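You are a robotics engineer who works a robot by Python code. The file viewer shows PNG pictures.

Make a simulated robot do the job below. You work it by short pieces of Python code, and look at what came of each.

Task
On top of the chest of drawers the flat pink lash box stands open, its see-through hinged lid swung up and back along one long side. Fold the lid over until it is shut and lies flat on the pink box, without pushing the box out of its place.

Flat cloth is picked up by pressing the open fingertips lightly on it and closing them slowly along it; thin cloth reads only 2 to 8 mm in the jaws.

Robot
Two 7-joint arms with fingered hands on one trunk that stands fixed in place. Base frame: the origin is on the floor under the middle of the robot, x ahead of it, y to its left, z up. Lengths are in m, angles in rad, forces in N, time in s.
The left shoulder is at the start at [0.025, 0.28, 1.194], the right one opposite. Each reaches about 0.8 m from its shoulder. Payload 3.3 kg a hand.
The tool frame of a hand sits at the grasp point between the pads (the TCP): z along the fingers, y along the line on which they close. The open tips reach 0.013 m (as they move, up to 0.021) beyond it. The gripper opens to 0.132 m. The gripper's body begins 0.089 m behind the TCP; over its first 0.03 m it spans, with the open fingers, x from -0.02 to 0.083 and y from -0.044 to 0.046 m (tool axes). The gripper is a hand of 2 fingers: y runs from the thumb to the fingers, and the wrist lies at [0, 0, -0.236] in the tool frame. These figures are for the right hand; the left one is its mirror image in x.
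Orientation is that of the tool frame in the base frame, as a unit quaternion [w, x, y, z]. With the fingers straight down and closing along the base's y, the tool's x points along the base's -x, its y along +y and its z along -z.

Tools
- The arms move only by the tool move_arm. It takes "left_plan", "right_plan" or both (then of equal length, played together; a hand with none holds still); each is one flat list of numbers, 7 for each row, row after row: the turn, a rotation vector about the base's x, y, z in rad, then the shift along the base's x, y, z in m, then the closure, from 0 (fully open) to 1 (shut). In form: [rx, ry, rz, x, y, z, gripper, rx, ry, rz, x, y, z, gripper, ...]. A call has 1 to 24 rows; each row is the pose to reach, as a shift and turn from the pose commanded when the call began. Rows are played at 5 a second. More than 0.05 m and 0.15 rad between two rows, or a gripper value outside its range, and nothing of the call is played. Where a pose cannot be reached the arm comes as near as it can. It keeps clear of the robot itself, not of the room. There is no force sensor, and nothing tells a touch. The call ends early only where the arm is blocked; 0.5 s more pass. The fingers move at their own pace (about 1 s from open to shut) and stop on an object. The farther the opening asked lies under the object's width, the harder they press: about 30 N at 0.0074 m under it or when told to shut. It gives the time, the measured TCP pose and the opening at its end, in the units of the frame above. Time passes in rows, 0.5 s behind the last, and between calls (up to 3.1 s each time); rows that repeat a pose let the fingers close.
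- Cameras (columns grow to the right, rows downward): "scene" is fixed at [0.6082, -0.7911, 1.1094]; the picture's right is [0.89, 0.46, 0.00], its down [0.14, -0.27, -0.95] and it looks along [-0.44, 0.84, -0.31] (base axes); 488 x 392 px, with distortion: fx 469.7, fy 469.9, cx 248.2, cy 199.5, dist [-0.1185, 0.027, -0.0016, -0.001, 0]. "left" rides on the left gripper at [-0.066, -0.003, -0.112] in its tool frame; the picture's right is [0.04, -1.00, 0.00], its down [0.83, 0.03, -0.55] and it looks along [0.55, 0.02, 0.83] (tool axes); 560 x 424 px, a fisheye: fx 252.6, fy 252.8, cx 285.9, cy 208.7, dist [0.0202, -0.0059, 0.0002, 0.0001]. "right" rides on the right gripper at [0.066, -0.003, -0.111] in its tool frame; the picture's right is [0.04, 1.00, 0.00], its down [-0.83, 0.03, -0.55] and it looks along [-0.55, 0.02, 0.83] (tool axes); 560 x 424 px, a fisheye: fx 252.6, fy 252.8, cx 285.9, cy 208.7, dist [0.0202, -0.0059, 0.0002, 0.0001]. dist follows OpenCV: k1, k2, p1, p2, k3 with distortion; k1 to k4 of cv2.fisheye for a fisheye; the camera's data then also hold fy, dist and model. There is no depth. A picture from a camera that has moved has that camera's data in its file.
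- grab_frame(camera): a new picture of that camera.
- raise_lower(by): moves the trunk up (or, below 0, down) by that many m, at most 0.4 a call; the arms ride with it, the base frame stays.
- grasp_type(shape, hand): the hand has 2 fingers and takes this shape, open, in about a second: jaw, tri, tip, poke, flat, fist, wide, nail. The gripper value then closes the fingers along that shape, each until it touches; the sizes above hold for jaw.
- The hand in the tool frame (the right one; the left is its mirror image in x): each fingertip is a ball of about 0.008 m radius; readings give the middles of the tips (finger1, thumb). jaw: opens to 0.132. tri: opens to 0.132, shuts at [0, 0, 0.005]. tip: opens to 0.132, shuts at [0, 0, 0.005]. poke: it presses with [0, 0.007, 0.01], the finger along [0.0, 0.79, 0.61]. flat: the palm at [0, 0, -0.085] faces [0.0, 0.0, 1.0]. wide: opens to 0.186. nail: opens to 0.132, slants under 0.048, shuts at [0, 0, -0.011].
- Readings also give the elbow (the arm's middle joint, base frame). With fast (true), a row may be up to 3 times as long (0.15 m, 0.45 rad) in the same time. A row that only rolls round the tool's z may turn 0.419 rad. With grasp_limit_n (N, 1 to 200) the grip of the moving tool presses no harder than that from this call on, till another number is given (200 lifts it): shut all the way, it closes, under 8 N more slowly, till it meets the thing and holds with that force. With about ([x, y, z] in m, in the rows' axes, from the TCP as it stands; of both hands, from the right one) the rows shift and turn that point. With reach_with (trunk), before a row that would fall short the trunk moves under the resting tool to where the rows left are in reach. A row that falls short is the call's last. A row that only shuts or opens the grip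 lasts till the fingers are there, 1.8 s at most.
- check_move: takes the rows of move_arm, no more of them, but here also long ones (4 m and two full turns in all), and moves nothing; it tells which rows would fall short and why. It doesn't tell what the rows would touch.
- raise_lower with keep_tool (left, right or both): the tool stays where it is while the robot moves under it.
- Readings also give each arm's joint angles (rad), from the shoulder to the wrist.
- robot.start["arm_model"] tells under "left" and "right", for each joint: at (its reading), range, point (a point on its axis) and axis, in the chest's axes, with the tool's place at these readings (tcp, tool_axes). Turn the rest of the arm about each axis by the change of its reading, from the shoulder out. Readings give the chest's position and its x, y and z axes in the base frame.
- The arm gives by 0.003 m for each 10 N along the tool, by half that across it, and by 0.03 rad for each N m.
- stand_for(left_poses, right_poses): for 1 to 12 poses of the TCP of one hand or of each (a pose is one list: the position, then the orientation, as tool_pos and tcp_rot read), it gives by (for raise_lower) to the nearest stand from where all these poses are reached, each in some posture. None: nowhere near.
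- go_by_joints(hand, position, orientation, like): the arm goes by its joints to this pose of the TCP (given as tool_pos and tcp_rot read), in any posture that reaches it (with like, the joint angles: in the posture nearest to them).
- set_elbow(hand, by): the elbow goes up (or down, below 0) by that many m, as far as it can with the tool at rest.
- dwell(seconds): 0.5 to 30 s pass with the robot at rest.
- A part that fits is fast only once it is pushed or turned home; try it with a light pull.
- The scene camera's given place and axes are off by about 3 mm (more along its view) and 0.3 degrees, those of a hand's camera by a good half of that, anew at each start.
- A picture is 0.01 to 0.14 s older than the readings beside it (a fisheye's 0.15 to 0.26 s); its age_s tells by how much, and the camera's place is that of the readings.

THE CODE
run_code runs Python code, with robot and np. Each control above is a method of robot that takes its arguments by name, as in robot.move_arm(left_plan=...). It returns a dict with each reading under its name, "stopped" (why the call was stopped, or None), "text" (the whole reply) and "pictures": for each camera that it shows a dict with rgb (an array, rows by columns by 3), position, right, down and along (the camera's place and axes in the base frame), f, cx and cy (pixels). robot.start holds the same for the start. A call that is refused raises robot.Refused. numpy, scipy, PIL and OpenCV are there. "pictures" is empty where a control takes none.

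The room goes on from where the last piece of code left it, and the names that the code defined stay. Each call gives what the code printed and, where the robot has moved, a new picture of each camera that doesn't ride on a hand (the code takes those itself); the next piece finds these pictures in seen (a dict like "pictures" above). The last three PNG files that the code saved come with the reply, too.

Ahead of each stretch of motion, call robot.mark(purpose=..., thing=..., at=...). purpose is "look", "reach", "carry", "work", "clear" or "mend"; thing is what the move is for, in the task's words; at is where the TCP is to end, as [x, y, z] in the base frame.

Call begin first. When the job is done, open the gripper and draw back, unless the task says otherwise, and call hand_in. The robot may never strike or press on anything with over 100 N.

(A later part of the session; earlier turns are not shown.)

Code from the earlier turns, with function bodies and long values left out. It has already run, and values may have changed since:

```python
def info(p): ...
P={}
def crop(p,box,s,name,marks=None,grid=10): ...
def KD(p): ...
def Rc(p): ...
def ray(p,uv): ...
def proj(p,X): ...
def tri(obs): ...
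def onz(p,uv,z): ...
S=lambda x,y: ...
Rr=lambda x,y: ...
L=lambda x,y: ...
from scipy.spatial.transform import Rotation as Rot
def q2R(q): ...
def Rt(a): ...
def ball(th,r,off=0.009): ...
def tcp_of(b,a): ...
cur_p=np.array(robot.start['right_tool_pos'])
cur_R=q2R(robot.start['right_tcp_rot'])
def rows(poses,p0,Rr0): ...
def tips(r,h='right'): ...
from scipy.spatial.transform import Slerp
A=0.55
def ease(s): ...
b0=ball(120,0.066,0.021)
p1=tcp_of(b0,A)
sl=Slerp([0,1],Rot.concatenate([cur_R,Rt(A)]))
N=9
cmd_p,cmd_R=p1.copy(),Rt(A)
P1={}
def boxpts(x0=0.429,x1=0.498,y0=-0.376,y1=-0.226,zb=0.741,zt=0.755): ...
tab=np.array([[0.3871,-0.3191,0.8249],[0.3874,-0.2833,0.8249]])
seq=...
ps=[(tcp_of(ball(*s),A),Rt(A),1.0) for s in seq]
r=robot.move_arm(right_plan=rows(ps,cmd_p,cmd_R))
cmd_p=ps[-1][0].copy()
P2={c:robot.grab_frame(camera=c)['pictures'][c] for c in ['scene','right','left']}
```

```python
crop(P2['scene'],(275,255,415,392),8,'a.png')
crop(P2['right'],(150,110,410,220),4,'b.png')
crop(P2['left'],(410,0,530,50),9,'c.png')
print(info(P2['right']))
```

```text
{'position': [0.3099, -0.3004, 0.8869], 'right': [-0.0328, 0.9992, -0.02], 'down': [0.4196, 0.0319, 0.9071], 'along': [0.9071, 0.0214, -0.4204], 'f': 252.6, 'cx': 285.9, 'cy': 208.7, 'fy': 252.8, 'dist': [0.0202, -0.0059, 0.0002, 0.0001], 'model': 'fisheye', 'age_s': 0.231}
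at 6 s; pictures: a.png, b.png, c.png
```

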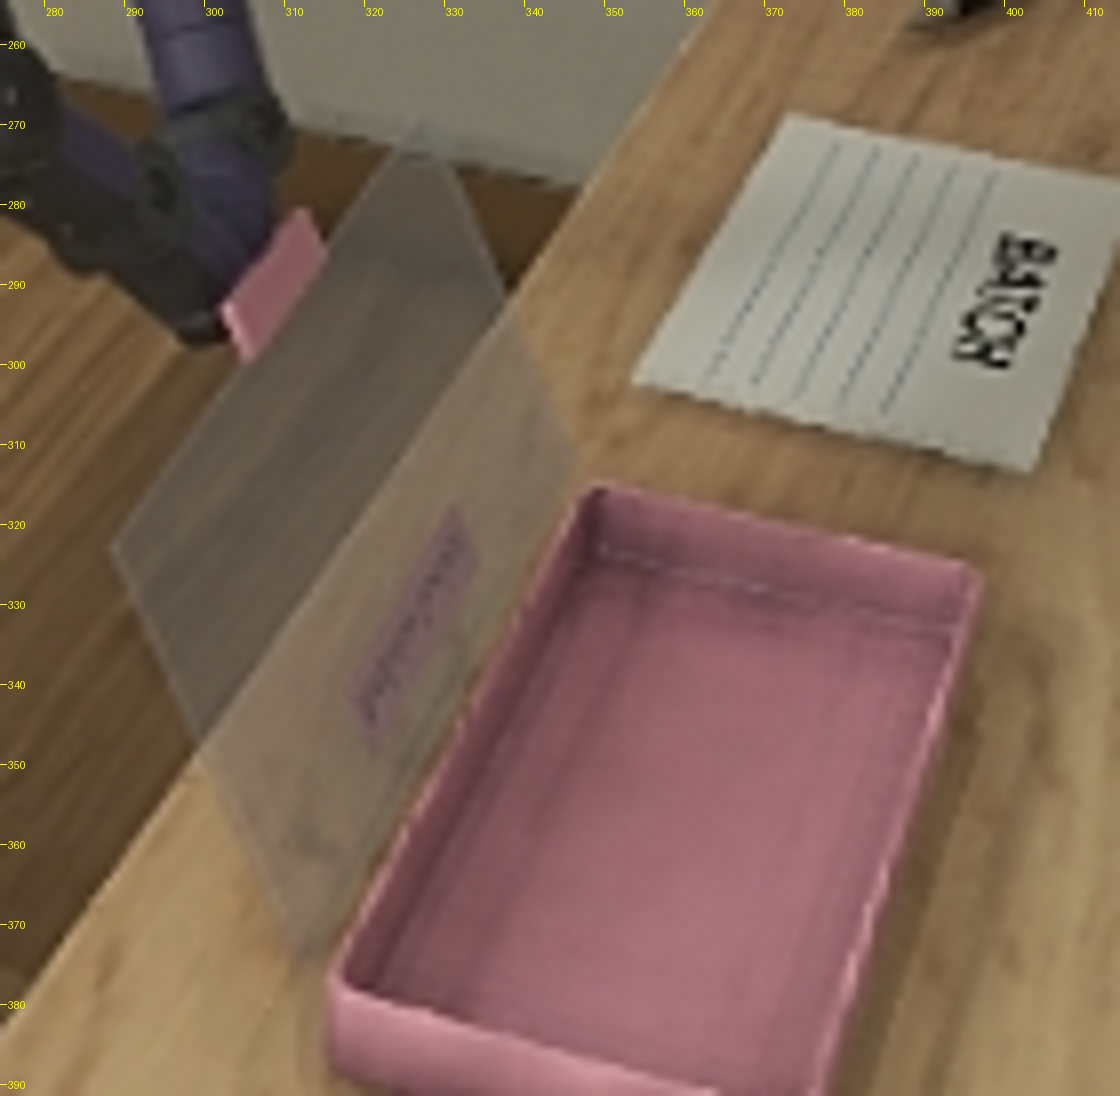

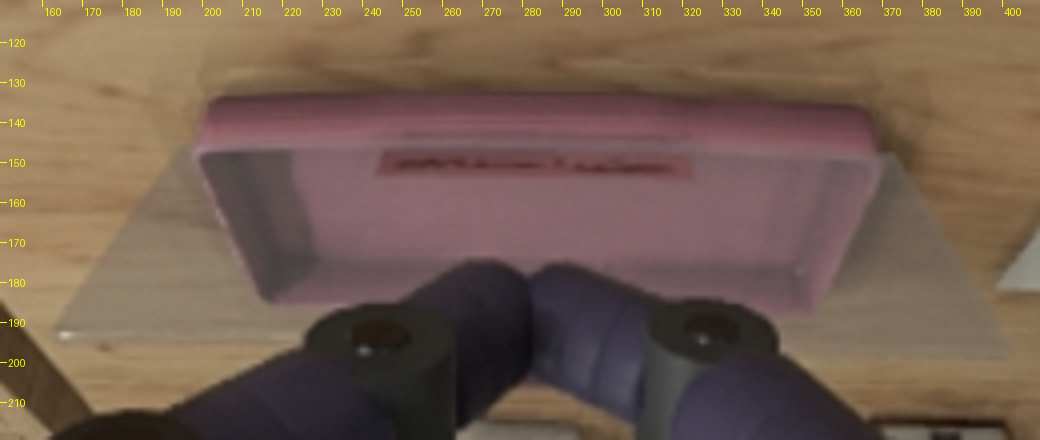

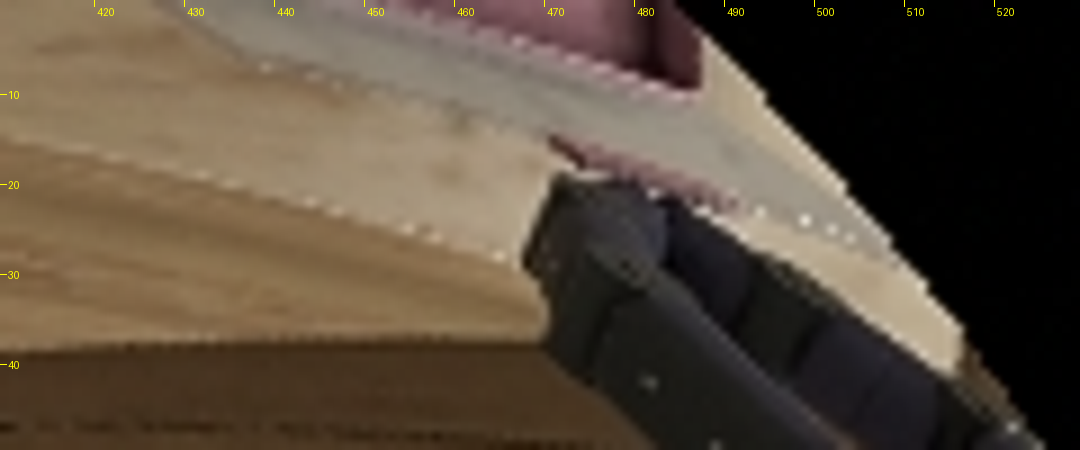

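```python
S2=lambda x,y:(P2['scene'],(275+x/8-.5,255+y/8-.5))
R2=lambda x,y:(P2['right'],(150+x/4-.5,110+y/4-.5))
L2=lambda x,y:(P2['left'],(410+x/9-.5,y/9-.5))
pts={'rim hinge near':[S2(325,990),R2(192,146),L2(703,96)],
'rim hinge far':[S2(590,478),R2(885,152)],
'rim free far':[S2(988,566),R2(815,314)],
'lid top near':[S2(108,545),R2(55,340),L2(903,262)],
'lid top far':[S2(422,118),R2(1013,358),L2(250,66)],
'bottom hinge near':[S2(328,1062),R2(208,97)]}
for k,o in pts.items():
    X,e=tri(o);print(k,X.round(4),e)
print('cabinet corner',tri([(P['right'],(203,209)),(P1['right'],(82,153))]))
print('chest corner',tri([(P['right'],(226,219)),(P1['right'],(113,158))]))
print('paper',[onz(P2['scene'],uv,0.741).round(3) for uv in [(353.5,302),(403,313),(373,268.5),(416,278)]])
print('clear box',[onz(P['right'],uv,0.75).round(3) for uv in [(258,308),(331,309),(258,330),(327,331)]])
def pose(p,z,y):
    z=np.array(z,float);z/=np.linalg.norm(z);y=np.array(y,float);y-=z*(y@z);y/=np.linalg.norm(y)
    Rm=Rot.from_matrix(np.c_[np.cross(y,z),y,z]);q=Rm.as_quat()
    return [float(v) for v in list(p)+[q[3],q[0],q[1],q[2]]]
def sf(**k):
    try: return robot.stand_for(**k)['text']
    except robot.Refused as e: return 'refused '+str(e)
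for b in (45,55,65,75):
  for az in (-90,-60,-45):
    bb,aa=np.radians(b),np.radians(az)
    z=[np.sin(bb)*np.cos(aa),np.sin(bb)*np.sin(aa),-np.cos(bb)]
    print(b,az,sf(left_poses=[pose([0.47,-0.238,0.752],z,[-np.sin(aa),np.cos(aa),0])]))
```

```text
rim hinge near [ 0.4752 -0.3721  0.7546] [[0.3, 0.7], [1.4, 0.8], [0.4, 0.8]]
rim hinge far [ 0.469  -0.2254  0.7554] [[-0.7, 1.0], [1.0, 1.7]]
rim free far [ 0.5381 -0.2226  0.7555] [[-0.5, 0.9], [0.6, 1.1]]
lid top near [ 0.4398 -0.3705  0.8178] [[1.2, 0.6], [4.9, -2.7], [2.3, 1.7]]
lid top far [ 0.4351 -0.2254  0.8192] [[0.0, 0.1], [1.2, -0.9], [0.6, -0.3]]
bottom hinge near [ 0.4746 -0.3716  0.7414] [[-0.9, 0.6], [0.9, 1.1]]
cabinet corner (array([ 0.41389034, -0.50308995,  0.73982897]), [[0.9, 2.3], [-1.9, -2.8]])
chest corner (array([ 0.42965428, -0.46991646,  0.73857426]), [[0.6, 1.3], [-1.2, -1.7]])
paper [array([ 0.461, -0.162,  0.741]), array([ 0.536, -0.161,  0.741]), array([ 0.46 , -0.033,  0.741]), array([ 0.535, -0.037,  0.741])]
clear box [array([ 0.638, -0.428,  0.75 ]), array([ 0.638, -0.281,  0.75 ]), array([ 0.731, -0.432,  0.75 ]), array([ 0.732, -0.274,  0.75 ])]
45 -90 by: None
45 -60 by: None
45 -45 by: None
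55 -90 by: -0.4
55 -60 by: -0.4
55 -45 by: None
65 -90 by: -0.4
65 -60 by: -0.3
65 -45 by: None
75 -90 by: -0.4
75 -60 by: -0.4
75 -45 by: None
at 6 s; pictures: scene
```

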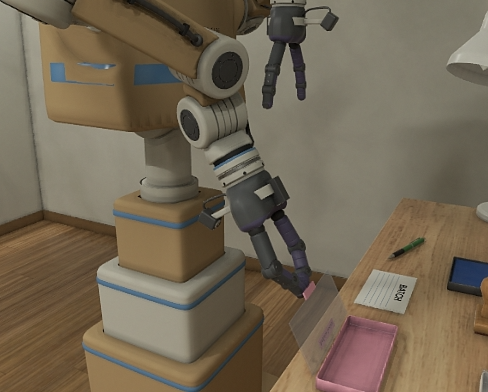

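```python
def Rp(th,sgn=-1,psi=0):
    # hand along the lid at angle th, closing along the lid's normal; sgn=-1: thumb on far (inner) side
    t=np.radians(th);u=np.array([np.cos(t),0,np.sin(t)]);n=np.array([np.sin(t),0,-np.cos(t)])
    s=np.radians(psi)
    z=-u*np.cos(s)+np.array([0,1,0])*np.sin(s);y=sgn*n
    return Rot.from_matrix(np.c_[np.cross(y,z),y,z])
def onlid(Hh,th,r): 
    t=np.radians(th);return Hh+r*np.array([np.cos(t),0,np.sin(t)])
def p7(p,Rm):
    q=Rm.as_quat();return [float(v) for v in list(p)+[q[3],q[0],q[1],q[2]]]
H0=np.array([0.427,-0.301,0.7575]);H1=np.array([0.470,-0.298,0.7575])
for sgn in (-1,1):
  for th in (90,80,70,60,50,40):
    out=[]
    for psi in (0,30,-30):
        Rm=Rp(th,sgn,psi);p=onlid(H0,th,0.066)-Rm.apply([0,0,0.005])
        out.append(sf(right_poses=[p7(p,Rm)]))
    print(sgn,th,out)
for sgn in (-1,1):
    ps=[(onlid(H1,120,0.10),Rp(120,sgn),0.8),(onlid(H1,120,0.07),Rp(120,sgn),0.8)]+[(onlid(H0,th,0.071),Rp(th,sgn),1) for th in (90,85,80,75,70,60)]
    print(sgn,robot.check_move(right_plan=rows(ps,cmd_p,cmd_R))['text'])
```

```text
-1 90 ['by: 0.0', 'by: -0.1', 'by: 0.0']
-1 80 ['by: -0.1', 'by: -0.2', 'by: -0.2']
-1 70 ['by: 0.0', 'by: -0.2', 'by: -0.2']
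-1 60 ['by: None', 'by: -0.3', 'by: None']
-1 50 ['by: None', 'by: None', 'by: None']
-1 40 ['by: None', 'by: None', 'by: None']
1 90 ['by: 0.0', 'by: -0.1', 'by: 0.0']
1 80 ['by: -0.1', 'by: -0.2', 'by: -0.2']
1 70 ['by: 0.0', 'by: -0.2', 'by: -0.1']
1 60 ['by: None', 'by: -0.3', 'by: None']
1 50 ['by: None', 'by: None', 'by: None']
1 40 ['by: None', 'by: None', 'by: None']
-1 right hand would fall short: row 7, 8 (row 7: joint 3 at its end (1 is at the shoulder); short by 0.004 m and 0.052 rad; the last pose is in reach with the trunk moved by -0.05 m; with reach_with the robot looks for a place from which the rows are in reach)
right fingertips at the last pose, as now bent (base frame): [[0.455, -0.299, 0.817], [0.464, -0.299, 0.813]]
1 right hand would fall short: row 7, 8 (row 7: joint 3 at its end (1 is at the shoulder); short by 0.004 m and 0.052 rad; the last pose is in reach with the trunk moved by -0.05 m; with reach_with the robot looks for a place from which the rows are in reach)
right fingertips at the last pose, as now bent (base frame): [[0.462, -0.299, 0.813], [0.454, -0.299, 0.819]]
at 6 s; pictures: scene
```

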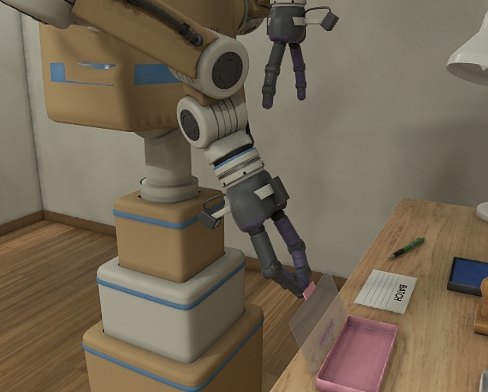

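```python
H1=np.array([0.4697,-0.301,0.7575]);TH1=118
Rg=Rp(TH1,-1)
t=np.radians(TH1);u=np.array([np.cos(t),0,np.sin(t)]);n=np.array([np.sin(t),0,-np.cos(t)])
bnow=cmd_p+cmd_R.apply([0,0,0.005]);print('now r,off',(bnow-H1)@u,(bnow-H1)@n)
sl=Slerp([0,1],Rot.concatenate([cmd_R,Rg]))
# (r, offset along inner normal, share of the roll, closure)
seq=[(0.082,-0.012,0.02,1.0),(0.092,-0.013,0.08,0.95),(0.100,-0.011,0.17,0.88),(0.105,-0.008,0.26,0.8),(0.107,-0.005,0.35,0.78),(0.108,-0.003,0.44,0.78),
     (0.107,-0.001,0.53,0.78),(0.105,0,0.62,0.78),(0.102,0,0.71,0.78),(0.097,0,0.80,0.78),(0.090,0,0.89,0.78),(0.081,0,0.96,0.78),(0.071,0,1.0,0.78),(0.063,0,1.0,0.78)]
ps=[]
for r_,o_,s_,g_ in seq:
    Rm=sl(s_);ps.append((H1+r_*u+o_*n-Rm.apply([0,0,0.005]),Rm,g_))
print(robot.check_move(right_plan=rows(ps,cmd_p,cmd_R))['text'])
robot.mark(purpose='mend',thing='see-through lid of the pink lash box, to pinch it after the box slid',at=ps[-1][0].tolist())
r=robot.move_arm(right_plan=rows(ps,cmd_p,cmd_R))
cmd_p,cmd_R=ps[-1][0].copy(),ps[-1][1];print(cmd_p)
print(r['text']);print(tips(r))
def grab(): return {c:robot.grab_frame(camera=c)['pictures'][c] for c in ['scene','right','left']}
def lidpts(Hh,th,y0=-0.376,y1=-0.226):
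    return np.array([onlid(np.array([Hh[0],y,Hh[2]]),th,rr) for y in (y0,y1) for rr in (0,0.069)])
P3=grab()
mk=np.r_[lidpts(H1,TH1,-0.373,-0.223),tips(r)]
crop(P3['scene'],(250,235,410,392),6,'a.png',proj(P3['scene'],mk))
crop(P3['right'],(0,0,560,424),2,'b.png',proj(P3['right'],mk),grid=50)
```

```text
now r,off 0.07670908214439898 -0.007658651643878662
every row is in reach
right fingertips at the last pose, as now bent (base frame): [[0.435, -0.299, 0.812], [0.444, -0.299, 0.817]]
[ 0.43777593 -0.301       0.81754044]
t: 9.0
left_tool_pos: [0.2819, -0.0257, 1.0279]
left_tcp_rot: [-0.001, -0.001, 1.0, 0.001]
left_width: 0.1322
left_shape: jaw
left_fingertips: [[0.0001, 0.0742, 0.0046], [0.0004, -0.0749, 0.0051]]
left_joint angles: [2.1, -0.239, -1.557, 1.58, -1.45, 0.489, -1.288]
left_elbow: [0.2662, 0.1843, 1.3374]
right_tool_pos: [0.4362, -0.3003, 0.8186]
right_tcp_rot: [-0.172, 0.688, -0.684, 0.169]
right_width: 0.0306
right_shape: jaw
right_fingertips: [[-0.0004, 0.0233, 0.0048], [-0.0001, -0.0227, 0.0041]]
right_joint angles: [1.642, 0.801, -2.147, 2.002, -0.812, -0.623, -0.534]
right_elbow: [0.2457, -0.4745, 1.198]
right joints allow a turn about the tool's z of: [3.665, -2.618]
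trunk travel left (down, up): [-0.48, 0.281]
chest position: [0.0093, -0.0029, 1.2018]
chest axes: [[0.9996, 0.0, -0.0273], [0.0, 1.0, 0.0019], [0.0273, -0.0019, 0.9996]]
[[ 0.41785599 -0.29997779  0.80345128]
 [ 0.45817708 -0.3000761   0.82560485]]
at 9 s; pictures: scene, a.png, b.png
```

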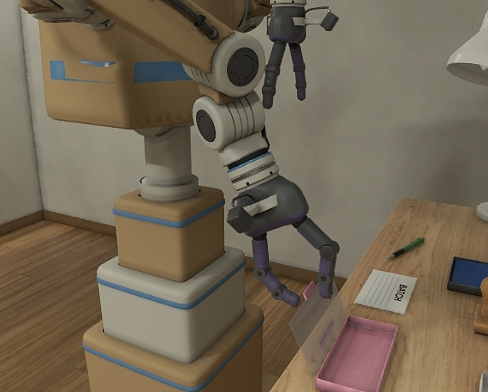

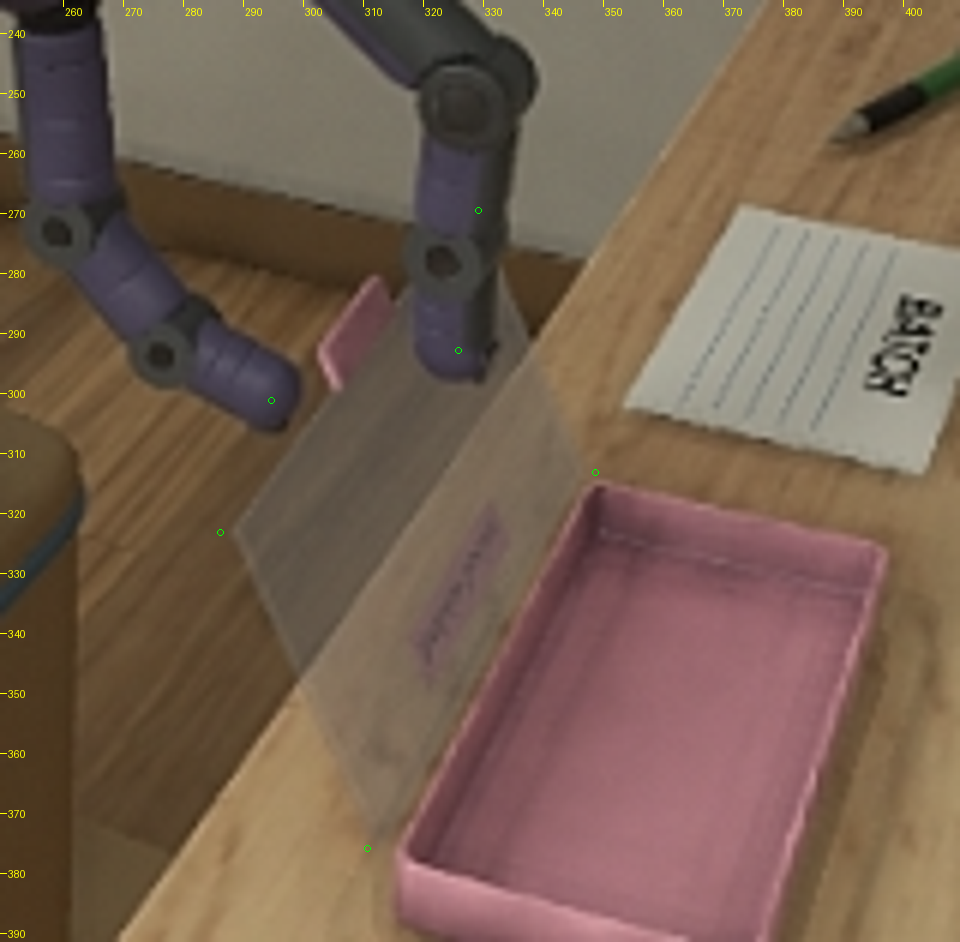

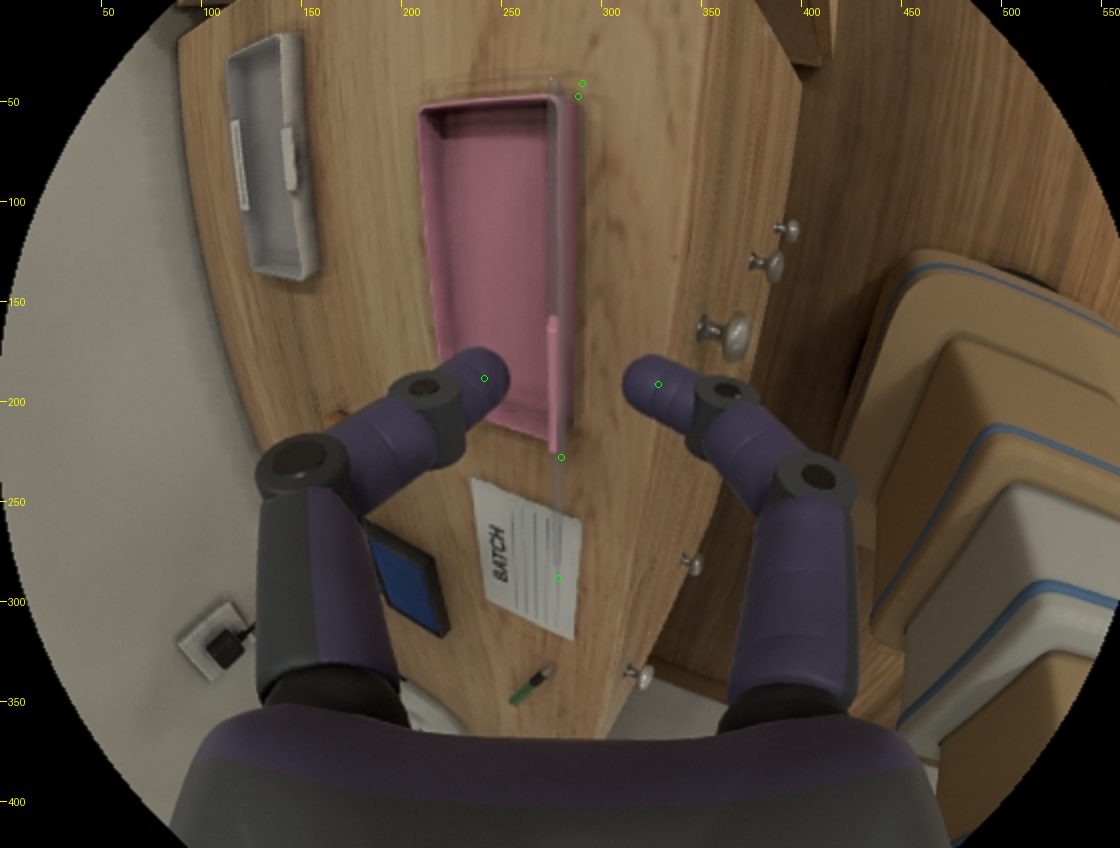

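```python
def U(th): t=np.radians(th);return np.array([np.cos(t),0,np.sin(t)])
def Nn(th): t=np.radians(th);return np.array([np.sin(t),0,-np.cos(t)])
TIP=np.array([0,0,0.005])
RP=0.064
g0=cmd_p+cmd_R.apply(TIP)+0.003*Nn(118)-0.002*U(118)   # pinch point (commanded)
Hs=g0-RP*U(118); He=Hs+np.array([-0.0427,-0.002,0.0])
ps=[(g0-cmd_R.apply(TIP),cmd_R,0.84),(g0-cmd_R.apply(TIP),cmd_R,1.0),(g0-cmd_R.apply(TIP),cmd_R,1.0)]
N=9
for i in range(1,N+1):
    s=ease(i/N);th=118+(90-118)*s;Rm=Rp(th,-1)
    g=Hs+(He-Hs)*s+RP*U(th)+np.array([0,0,0.001*min(1,i/2)])
    ps.append((g-Rm.apply(TIP),Rm,1.0))
robot.mark(purpose='mend',thing='pink lash box, drawn back to its place by its pinched lid',at=ps[-1][0].tolist())
r=robot.move_arm(right_plan=rows(ps,cmd_p,cmd_R),grasp_limit_n=8)
cmd_p,cmd_R=ps[-1][0].copy(),ps[-1][1];print(cmd_p,He)
print(r['text']);print(tips(r))
P4=grab()
mk=np.r_[boxpts(),lidpts(H0,90),tips(r)]
crop(P4['scene'],(250,235,410,392),6,'a.png',proj(P4['scene'],mk))
crop(P4['right'],(100,0,460,330),3,'b.png',proj(P4['right'],mk),grid=50)
crop(P4['left'],(400,0,540,100),8,'c.png',proj(P4['left'],mk))
```

```text
[ 0.43105726 -0.303       0.82625957] [ 0.43105726 -0.303       0.75625957]
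t: 12.7
left_tool_pos: [0.282, -0.0256, 1.028]
left_tcp_rot: [-0.001, -0.001, 1.0, 0.001]
left_width: 0.1322
left_shape: jaw
left_fingertips: [[0.0001, 0.0742, 0.0046], [0.0004, -0.0749, 0.0051]]
left_joint angles: [2.101, -0.241, -1.555, 1.581, -1.45, 0.489, -1.286]
left_elbow: [0.2632, 0.1827, 1.3376]
right_tool_pos: [0.431, -0.2996, 0.827]
right_tcp_rot: [-0.002, 0.709, -0.705, 0.0]
right_width: 0.0003
right_shape: jaw
right_fingertips: [[0.0011, 0.0077, 0.0058], [-0.0004, -0.0068, 0.0039]]
right_joint angles: [1.712, 0.569, -2.089, 1.517, -1.117, 0.12, -0.625]
right_elbow: [0.2827, -0.4177, 1.2173]
right joints allow a turn about the tool's z of: [3.665, -2.443]
trunk travel left (down, up): [-0.48, 0.281]
chest position: [0.0097, -0.0025, 1.2018]
chest axes: [[0.9996, 0.0, -0.0277], [0.0, 1.0, 0.0016], [0.0277, -0.0016, 0.9996]]
[[ 0.42332274 -0.30072706  0.8211751 ]
 [ 0.4378086  -0.2991505   0.82312045]]
at 13 s; pictures: scene, a.png, b.png, c.png
```

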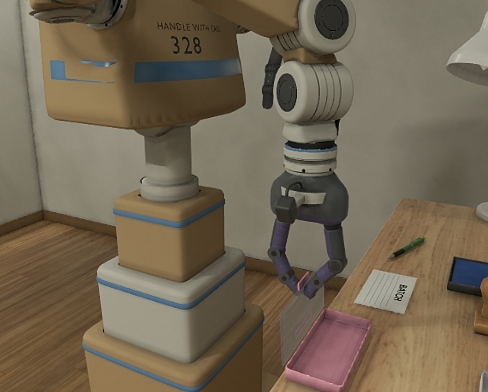

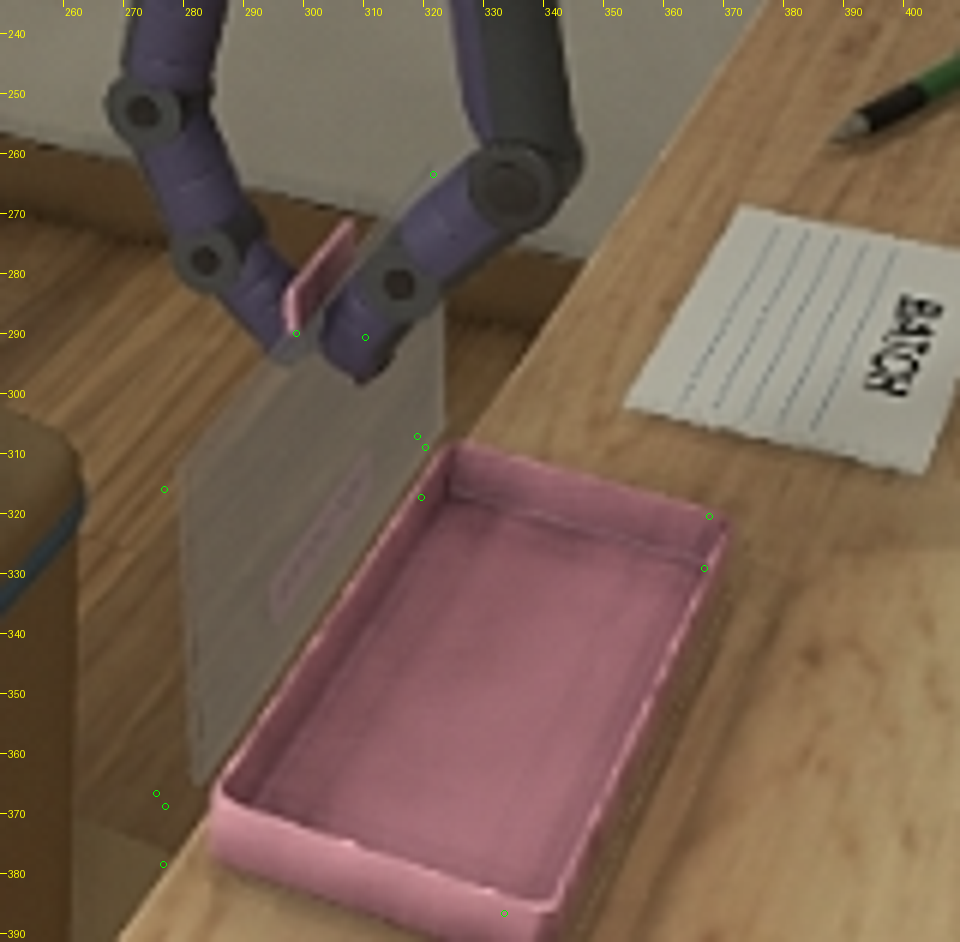

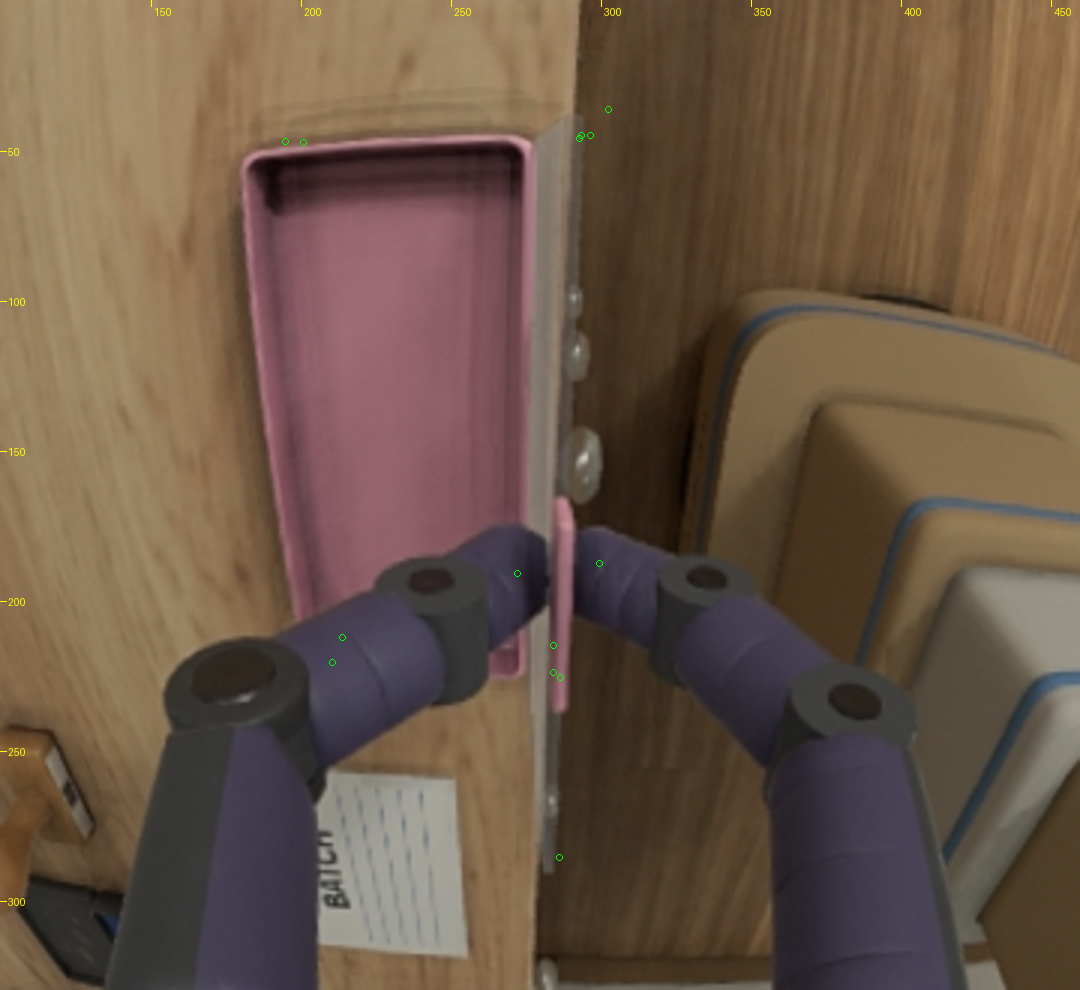

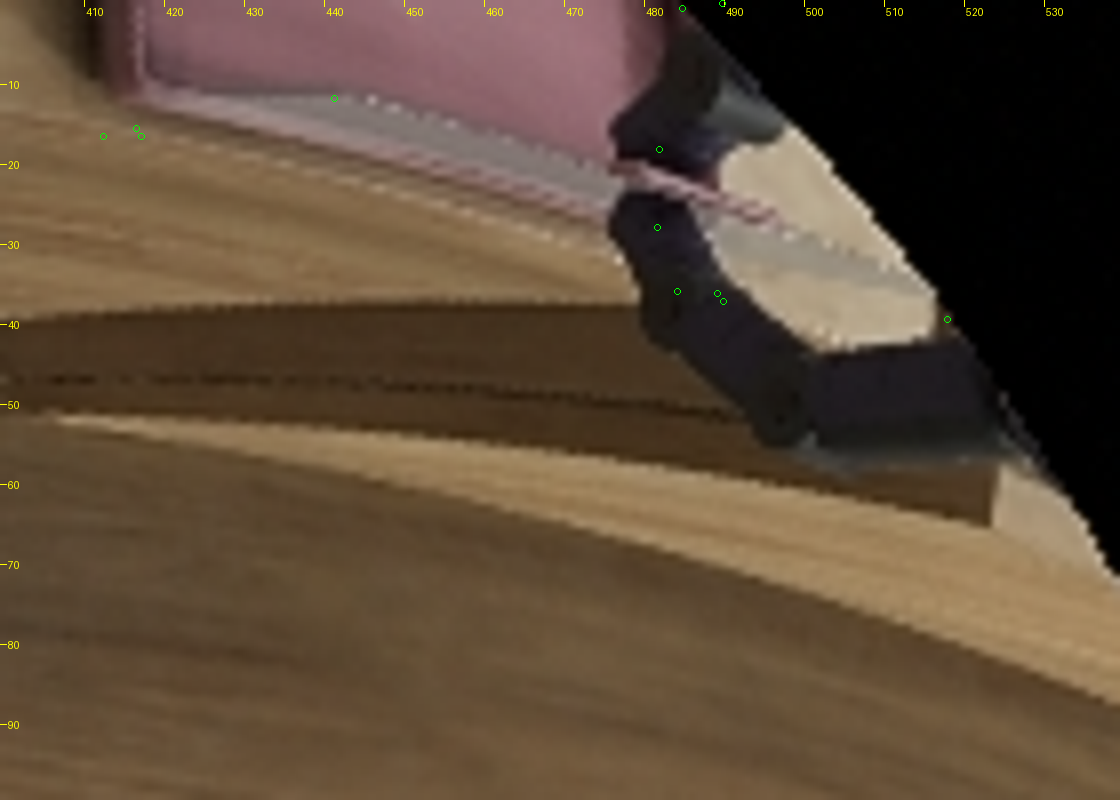

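```python
crop(P4['scene'],(240,255,380,392),8,'a.png')
def pinkmask(p):
    a=p['rgb'].astype(float);return a
S4=lambda x,y:(P4['scene'],(250+x/6-.5,235+y/6-.5))
R4=lambda x,y:(P4['right'],(100+x/3-.5,y/3-.5))
pts={'rim hinge near':[S4(209,800),R4(535,134)],'rim hinge far':[S4(450,438),R4(526,682)],'rim free near':[S4(555,908),R4(240,152)],
'lid top near':[S4(178,468),R4(578,115)],'lid top far':[S4(441,168),R4(548,873)],'tab near':[S4(287,295),R4(565,497)],'tab far':[S4(350,218),R4(560,712)]}
for k,o in pts.items():
    X,e=tri(o);print(k,X.round(4),e)
old=[S(305,903),S(645,430),S(755,1043),S(1025,524)];new=[S4(209,800),S4(450,438),S4(555,908),S4(735,518)]
for o,nw in zip(old,new): print(onz(*o,0.7565).round(4),(onz(*nw,0.7565)-onz(*o,0.7565)).round(4))
```

```text
rim hinge near [ 0.4387 -0.3758  0.7599] [[0.5, 0.0], [0.9, -0.3]]
rim hinge far [ 0.4363 -0.227   0.7605] [[0.7, -0.3], [1.0, -0.7]]
rim free near [ 0.5075 -0.3747  0.759 ] [[0.5, -0.2], [0.8, -0.5]]
lid top near [ 0.4303 -0.3749  0.8313] [[1.0, 0.1], [2.6, -0.8]]
lid top far [ 0.4289 -0.2241  0.8286] [[0.7, -0.6], [1.1, -1.4]]
tab near [ 0.43   -0.3232  0.8427] [[0.6, -0.1], [1.5, -0.7]]
tab far [ 0.4289 -0.2847  0.8424] [[0.7, -0.2], [1.5, -1.0]]
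[ 0.4291 -0.3748  0.7565] [0.0073 0.0028 0.    ]
[ 0.4287 -0.2266  0.7565] [0.0049 0.0048 0.    ]
[ 0.4977 -0.3748  0.7565] [0.0086 0.0024 0.    ]
[ 0.4978 -0.2269  0.7565] [0.006  0.0006 0.    ]
at 13 s; pictures: a.png
```

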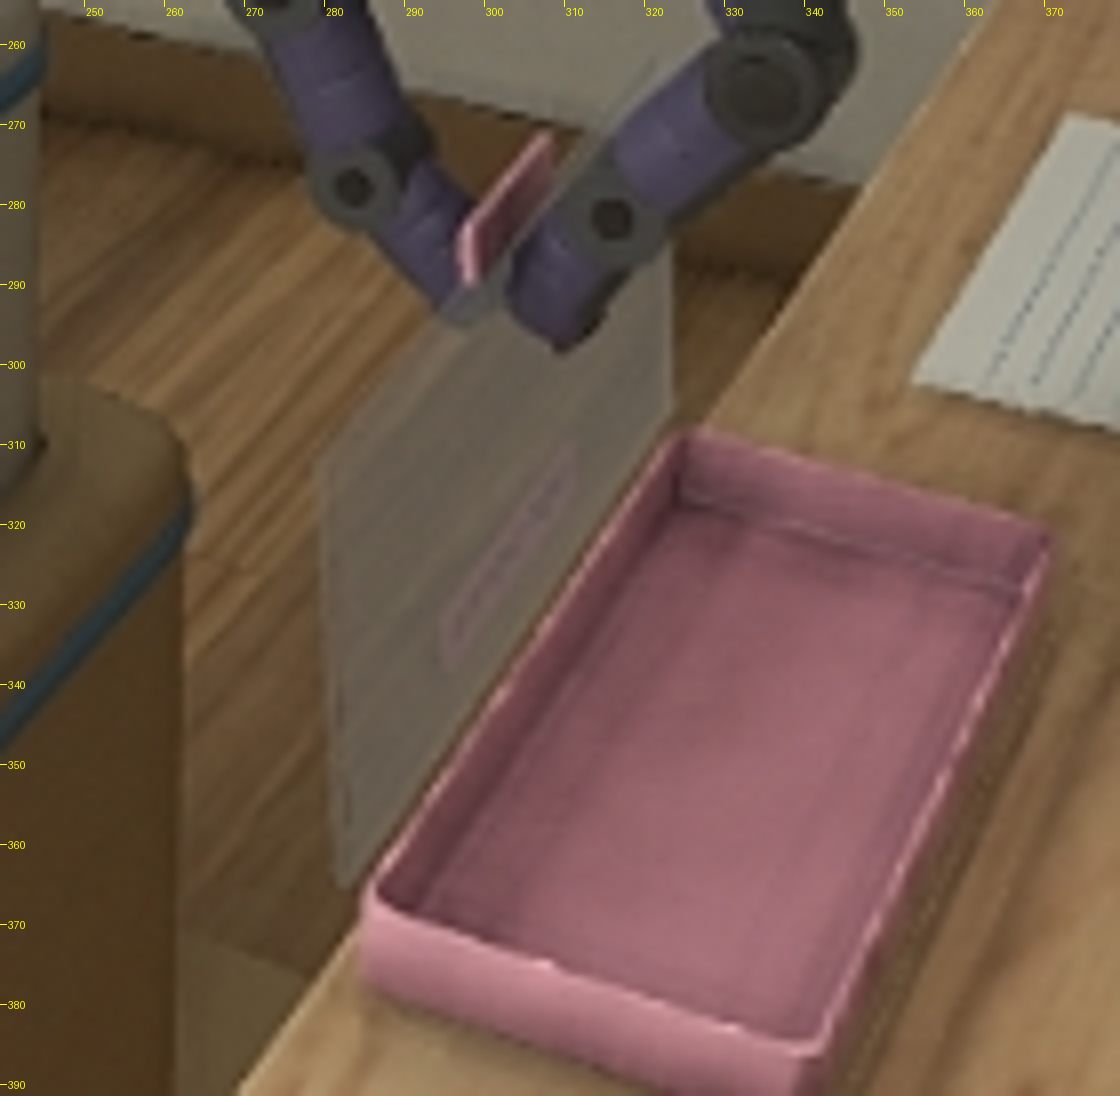

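```python
Hc=np.array([0.4275,-0.3035,0.7573]);RP=0.0627
def fold_rows(th_end,hand_end,N=12):
    gnow=cmd_p+cmd_R.apply(TIP)
    Hnow=gnow-RP*U(94)
    ps=[]
    for i in range(1,N+1):
        s=i/N; s=0.5*s+0.5*ease(s)
        th=94+(th_end-94)*s
        sh=min(1,(94-th)/((90-hand_end)*1.6)); sh=1-(1-sh)**1.6
        Rm=Rp(90+(hand_end-90)*sh,-1)
        k=min(1,(94-th)/16)
        Hh=Hnow+(Hc-Hnow)*np.array([k,k,min(1,(94-th)/30)])
        ps.append((Hh+RP*U(th)-Rm.apply(TIP),Rm,1.0))
    return ps
for te,he in [(40,80),(40,75),(40,70),(40,65),(50,65),(40,60)]:
    print(te,he,robot.check_move(right_plan=rows(fold_rows(te,he),cmd_p,cmd_R))['text'])
```

```text
40 80 every row is in reach
right fingertips at the last pose, as now bent (base frame): [[0.466, -0.301, 0.8], [0.481, -0.301, 0.798]]
40 75 right hand would fall short: row 8, 9, 10, 11, 12 (row 8: joint 3 at its end (1 is at the shoulder); short by 0.004 m and 0.0 rad; another posture of the arm reaches the last pose; with reach_with the robot looks for a place from which the rows are in reach)
right fingertips at the last pose, as now bent (base frame): [[0.467, -0.301, 0.8], [0.481, -0.301, 0.797]]
40 70 right hand would fall short: row 6, 7, 8, 9, 10, 11, 12 (row 6: joint 3 at its end (1 is at the shoulder); short by 0.006 m and 0.035 rad; another posture of the arm reaches the last pose; with reach_with the robot looks for a place from which the rows are in reach)
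right fingertips at the last pose, as now bent (base frame): [[0.467, -0.301, 0.801], [0.481, -0.301, 0.797]]
40 65 right hand would fall short: row 6, 7, 8, 9, 10, 11, 12 (row 6: joint 3 at its end (1 is at the shoulder); short by 0.008 m and 0.07 rad; the last pose is in reach with the trunk moved by -0.05 m; with reach_with the robot looks for a place from which the rows are in reach)
right fingertips at the last pose, as now bent (base frame): [[0.467, -0.301, 0.802], [0.481, -0.301, 0.796]]
50 65 right hand would fall short: row 7, 8, 9, 10, 11, 12 (row 7: joint 3 at its end (1 is at the shoulder); short by 0.007 m and 0.052 rad; the last pose is in reach with the trunk moved by -0.05 m; with reach_with the robot looks for a place from which the rows are in reach)
right fingertips at the last pose, as now bent (base frame): [[0.459, -0.301, 0.809], [0.473, -0.301, 0.804]]
40 60 right hand would fall short: row 6, 7, 8, 9, 10, 11, 12 (row 6: joint 3 at its end (1 is at the shoulder); short by 0.009 m and 0.087 rad; no clear posture reaches the last pose from here; it does with the tool turned by [0.0, -0.524, 0.0] rad about the base axes; with reach_with the robot looks for a place from which the rows are in reach)
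right fingertips at the last pose, as now bent (base frame): [[0.467, -0.301, 0.802], [0.481, -0.301, 0.795]]
at 13 s; pictures: scene
```

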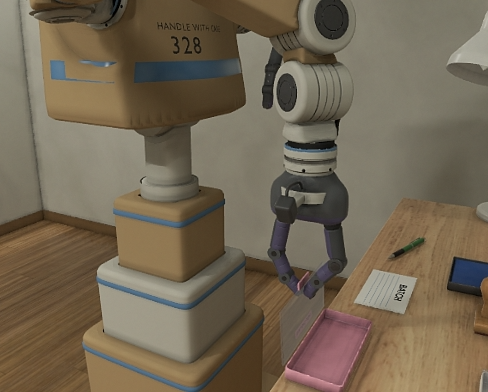

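```python
for te,he in [(40,68),(40,65),(40,62),(42,60)]:
    ps=fold_rows(te,he)
    print(te,he,sf(right_poses=[p7(p,Rm) for p,Rm,g in ps]))
    print([ (round(float(np.degrees(np.arctan2(*(-Rm.apply([0,0,1]))[[2,0]])))),np.round(p-0.236*Rm.apply([0,0,1]),3).tolist()) for p,Rm,g in ps[3::2]])
```

```text
40 68 by: None
[(76, [0.497, -0.304, 1.053]), (70, [0.534, -0.304, 1.042]), (68, [0.553, -0.304, 1.033]), (68, [0.561, -0.304, 1.026]), (68, [0.566, -0.304, 1.021])]
40 65 by: None
[(76, [0.499, -0.304, 1.053]), (69, [0.538, -0.304, 1.04]), (65, [0.564, -0.304, 1.028]), (65, [0.573, -0.304, 1.021]), (65, [0.577, -0.304, 1.016])]
40 62 by: None
[(76, [0.5, -0.304, 1.053]), (68, [0.541, -0.304, 1.039]), (63, [0.571, -0.304, 1.025]), (62, [0.584, -0.304, 1.016]), (62, [0.589, -0.304, 1.01])]
42 60 by: None
[(76, [0.498, -0.303, 1.053]), (69, [0.539, -0.304, 1.04]), (63, [0.571, -0.304, 1.025]), (60, [0.589, -0.304, 1.013]), (60, [0.595, -0.304, 1.008])]
at 13 s; pictures: scene
```

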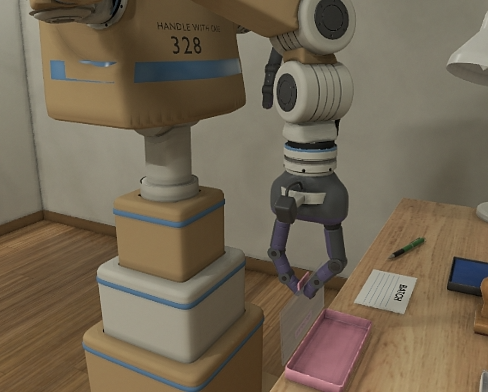

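```python
from scipy.optimize import least_squares
am=robot.start['arm_model']['right']
def fk(q):
    T=np.eye(4)
    for i in range(7):
        ax=np.array(am['axis'][i]);ax/=np.linalg.norm(ax);pt=np.array(am['point'][i])
        Rm=Rot.from_rotvec(ax*(q[i]-am['at'][i])).as_matrix();M=np.eye(4);M[:3,:3]=Rm;M[:3,3]=pt-Rm@pt;T=T@M
    return T[:3,:3]@np.array(am['tcp'])+T[:3,3],T[:3,:3]@np.array(am['tool_axes']).T
C=np.array(r['chest axes']).T;cp=np.array(r['chest position']);qn=np.array(r['right_joint angles'])
p_,R_=fk(qn);print(C@p_+cp,r['right_tool_pos'],(Rot.from_matrix(C@R_)*q2R(r['right_tcp_rot']).inv()).magnitude())
lo,hi=np.array(am['range']).T
def ik(p,Rm,dz,q0):
    def f(q):
        a,b=fk(q);return np.r_[(C@a+cp+[0,0,dz]-p)*5,(Rot.from_matrix(C@b)*Rm.inv()).as_rotvec(),1e-3*(q-q0)]
    s=least_squares(f,np.clip(q0,lo+.03,hi-.03),bounds=(lo+.02,hi-.02));return s.x,np.linalg.norm(s.fun[:6])
for dz in (0,-0.05,-0.1,-0.15,-0.2):
    for he in (75,70,65,60):
        q=qn.copy();w=0
        for p,Rm,g in fold_rows(42,he,8):
            q,e=ik(p,Rm,dz,q);w=max(w,e)
        print(dz,he,round(w,3),q.round(2))
for he in (78,76,74,72,70):
    print(he,sf(right_poses=[p7(p,Rm) for p,Rm,g in fold_rows(42,he)]))
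```

```text
[ 0.42760245 -0.29810604  0.82987611] [0.431, -0.2996, 0.827] 0.0017295561974066916
0 75 0.055 [ 1.52  0.07 -2.55  0.5  -1.13  0.9  -1.  ]
0 70 0.13 [ 1.52  0.07 -2.55  0.51 -1.14  0.92 -1.01]
0 65 0.204 [ 1.53  0.08 -2.55  0.52 -1.16  0.93 -1.02]
0 60 0.279 [ 1.53  0.08 -2.55  0.54 -1.18  0.95 -1.02]
-0.05 75 0.039 [ 1.64  0.07 -2.55  0.56 -1.24  0.94 -1.06]
-0.05 70 0.114 [ 1.64  0.08 -2.55  0.57 -1.25  0.96 -1.07]
-0.05 65 0.189 [ 1.64  0.08 -2.55  0.59 -1.27  0.97 -1.07]
-0.05 60 0.264 [ 1.64  0.08 -2.55  0.6  -1.29  0.98 -1.08]
-0.1 75 0.039 [ 1.75  0.08 -2.55  0.62 -1.34  0.98 -1.11]
-0.1 70 0.114 [ 1.75  0.08 -2.55  0.63 -1.36  0.99 -1.12]
-0.1 65 0.188 [ 1.75  0.09 -2.55  0.64 -1.37  1.   -1.13]
-0.1 60 0.263 [ 1.75  0.09 -2.55  0.66 -1.39  1.01 -1.14]
-0.15 75 0.053 [ 1.87  0.09 -2.55  0.67 -1.43  1.01 -1.17]
-0.15 70 0.128 [ 1.87  0.09 -2.55  0.69 -1.45  1.02 -1.18]
-0.15 65 0.203 [ 1.87  0.1  -2.55  0.72 -1.45  1.03 -1.17]
-0.15 60 0.278 [ 1.88  0.11 -2.55  0.75 -1.45  1.04 -1.16]
-0.2 75 0.084 [ 2.01  0.12 -2.55  0.8  -1.45  1.03 -1.14]
-0.2 70 0.159 [ 2.01  0.12 -2.55  0.82 -1.45  1.04 -1.13]
-0.2 65 0.235 [ 2.02  0.13 -2.55  0.84 -1.45  1.05 -1.12]
-0.2 60 0.31 [ 2.01  0.14 -2.55  0.87 -1.45  1.06 -1.12]
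78 by: -0.2
76 by: -0.1
74 by: None
72 by: None
70 by: None
at 13 s; pictures: scene
```

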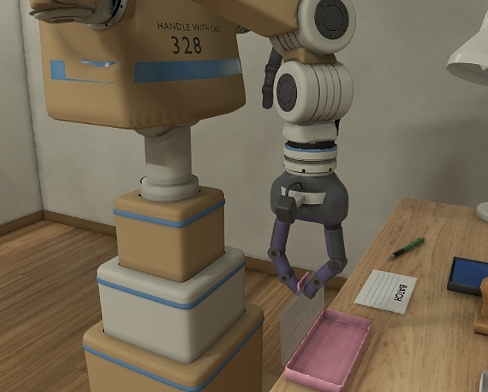

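```python
gnow=cmd_p+cmd_R.apply(TIP);Hnow=gnow-RP*U(94);print(Hnow)
seq=[(92.5,88.5,.2),(89.5,85.5,.55),(86,82,.9),(82,80,1),(77,80,1),(72,80,1),(66,80,1),(61,80,1),(57,80,1)]
ps=[]
for th,ha,k in seq:
    Rm=Rp(ha,-1);Hh=Hnow+(Hc-Hnow)*np.array([k,k,min(1,(94-th)/22)])
    ps.append((Hh+RP*U(th)-Rm.apply(TIP),Rm,1.0))
robot.mark(purpose='work',thing='see-through hinged lid, folded over by a pinch',at=ps[-1][0].tolist())
r=robot.move_arm(right_plan=rows(ps,cmd_p,cmd_R))
cmd_p,cmd_R=ps[-1][0].copy(),ps[-1][1];print(cmd_p)
print(r['text']);print(tips(r))
P5=grab()
mk=np.r_[boxpts(zt=0.7565),lidpts(H0,57),tips(r)]
crop(P5['scene'],(240,255,380,392),8,'a.png',proj(P5['scene'],mk))
crop(P5['right'],(100,0,460,330),3,'b.png',proj(P5['right'],mk),grid=50)
```

```text
[ 0.43543099 -0.303       0.75871231]
[ 0.46251711 -0.3035      0.81480868]
t: 14.8
left_tool_pos: [0.2826, -0.026, 1.0279]
left_tcp_rot: [-0.001, -0.001, 1.0, 0.001]
left_width: 0.1322
left_shape: jaw
left_fingertips: [[0.0001, 0.0742, 0.0046], [0.0004, -0.0749, 0.0051]]
left_joint angles: [2.101, -0.244, -1.557, 1.574, -1.45, 0.489, -1.292]
left_elbow: [0.2632, 0.1827, 1.3376]
right_tool_pos: [0.4621, -0.2996, 0.8153]
right_tcp_rot: [0.062, 0.706, -0.703, -0.064]
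right_width: 0.0011
right_shape: jaw
right_fingertips: [[-0.0004, 0.0076, 0.0031], [-0.0003, -0.0083, 0.0046]]
right_joint angles: [1.623, 0.239, -2.269, 0.843, -1.189, 0.571, -0.929]
right_elbow: [0.3148, -0.3273, 1.1926]
right joints allow a turn about the tool's z of: [4.189, -2.269]
trunk travel left (down, up): [-0.48, 0.281]
chest position: [0.0099, -0.0013, 1.2024]
chest axes: [[0.9996, 0.0, -0.0278], [0.0001, 1.0, 0.0013], [0.0278, -0.0013, 0.9996]]
[[ 0.45406901 -0.29922647  0.8135989 ]
 [ 0.46945083 -0.29925163  0.80930134]]
at 15 s; pictures: scene, a.png, b.png
```

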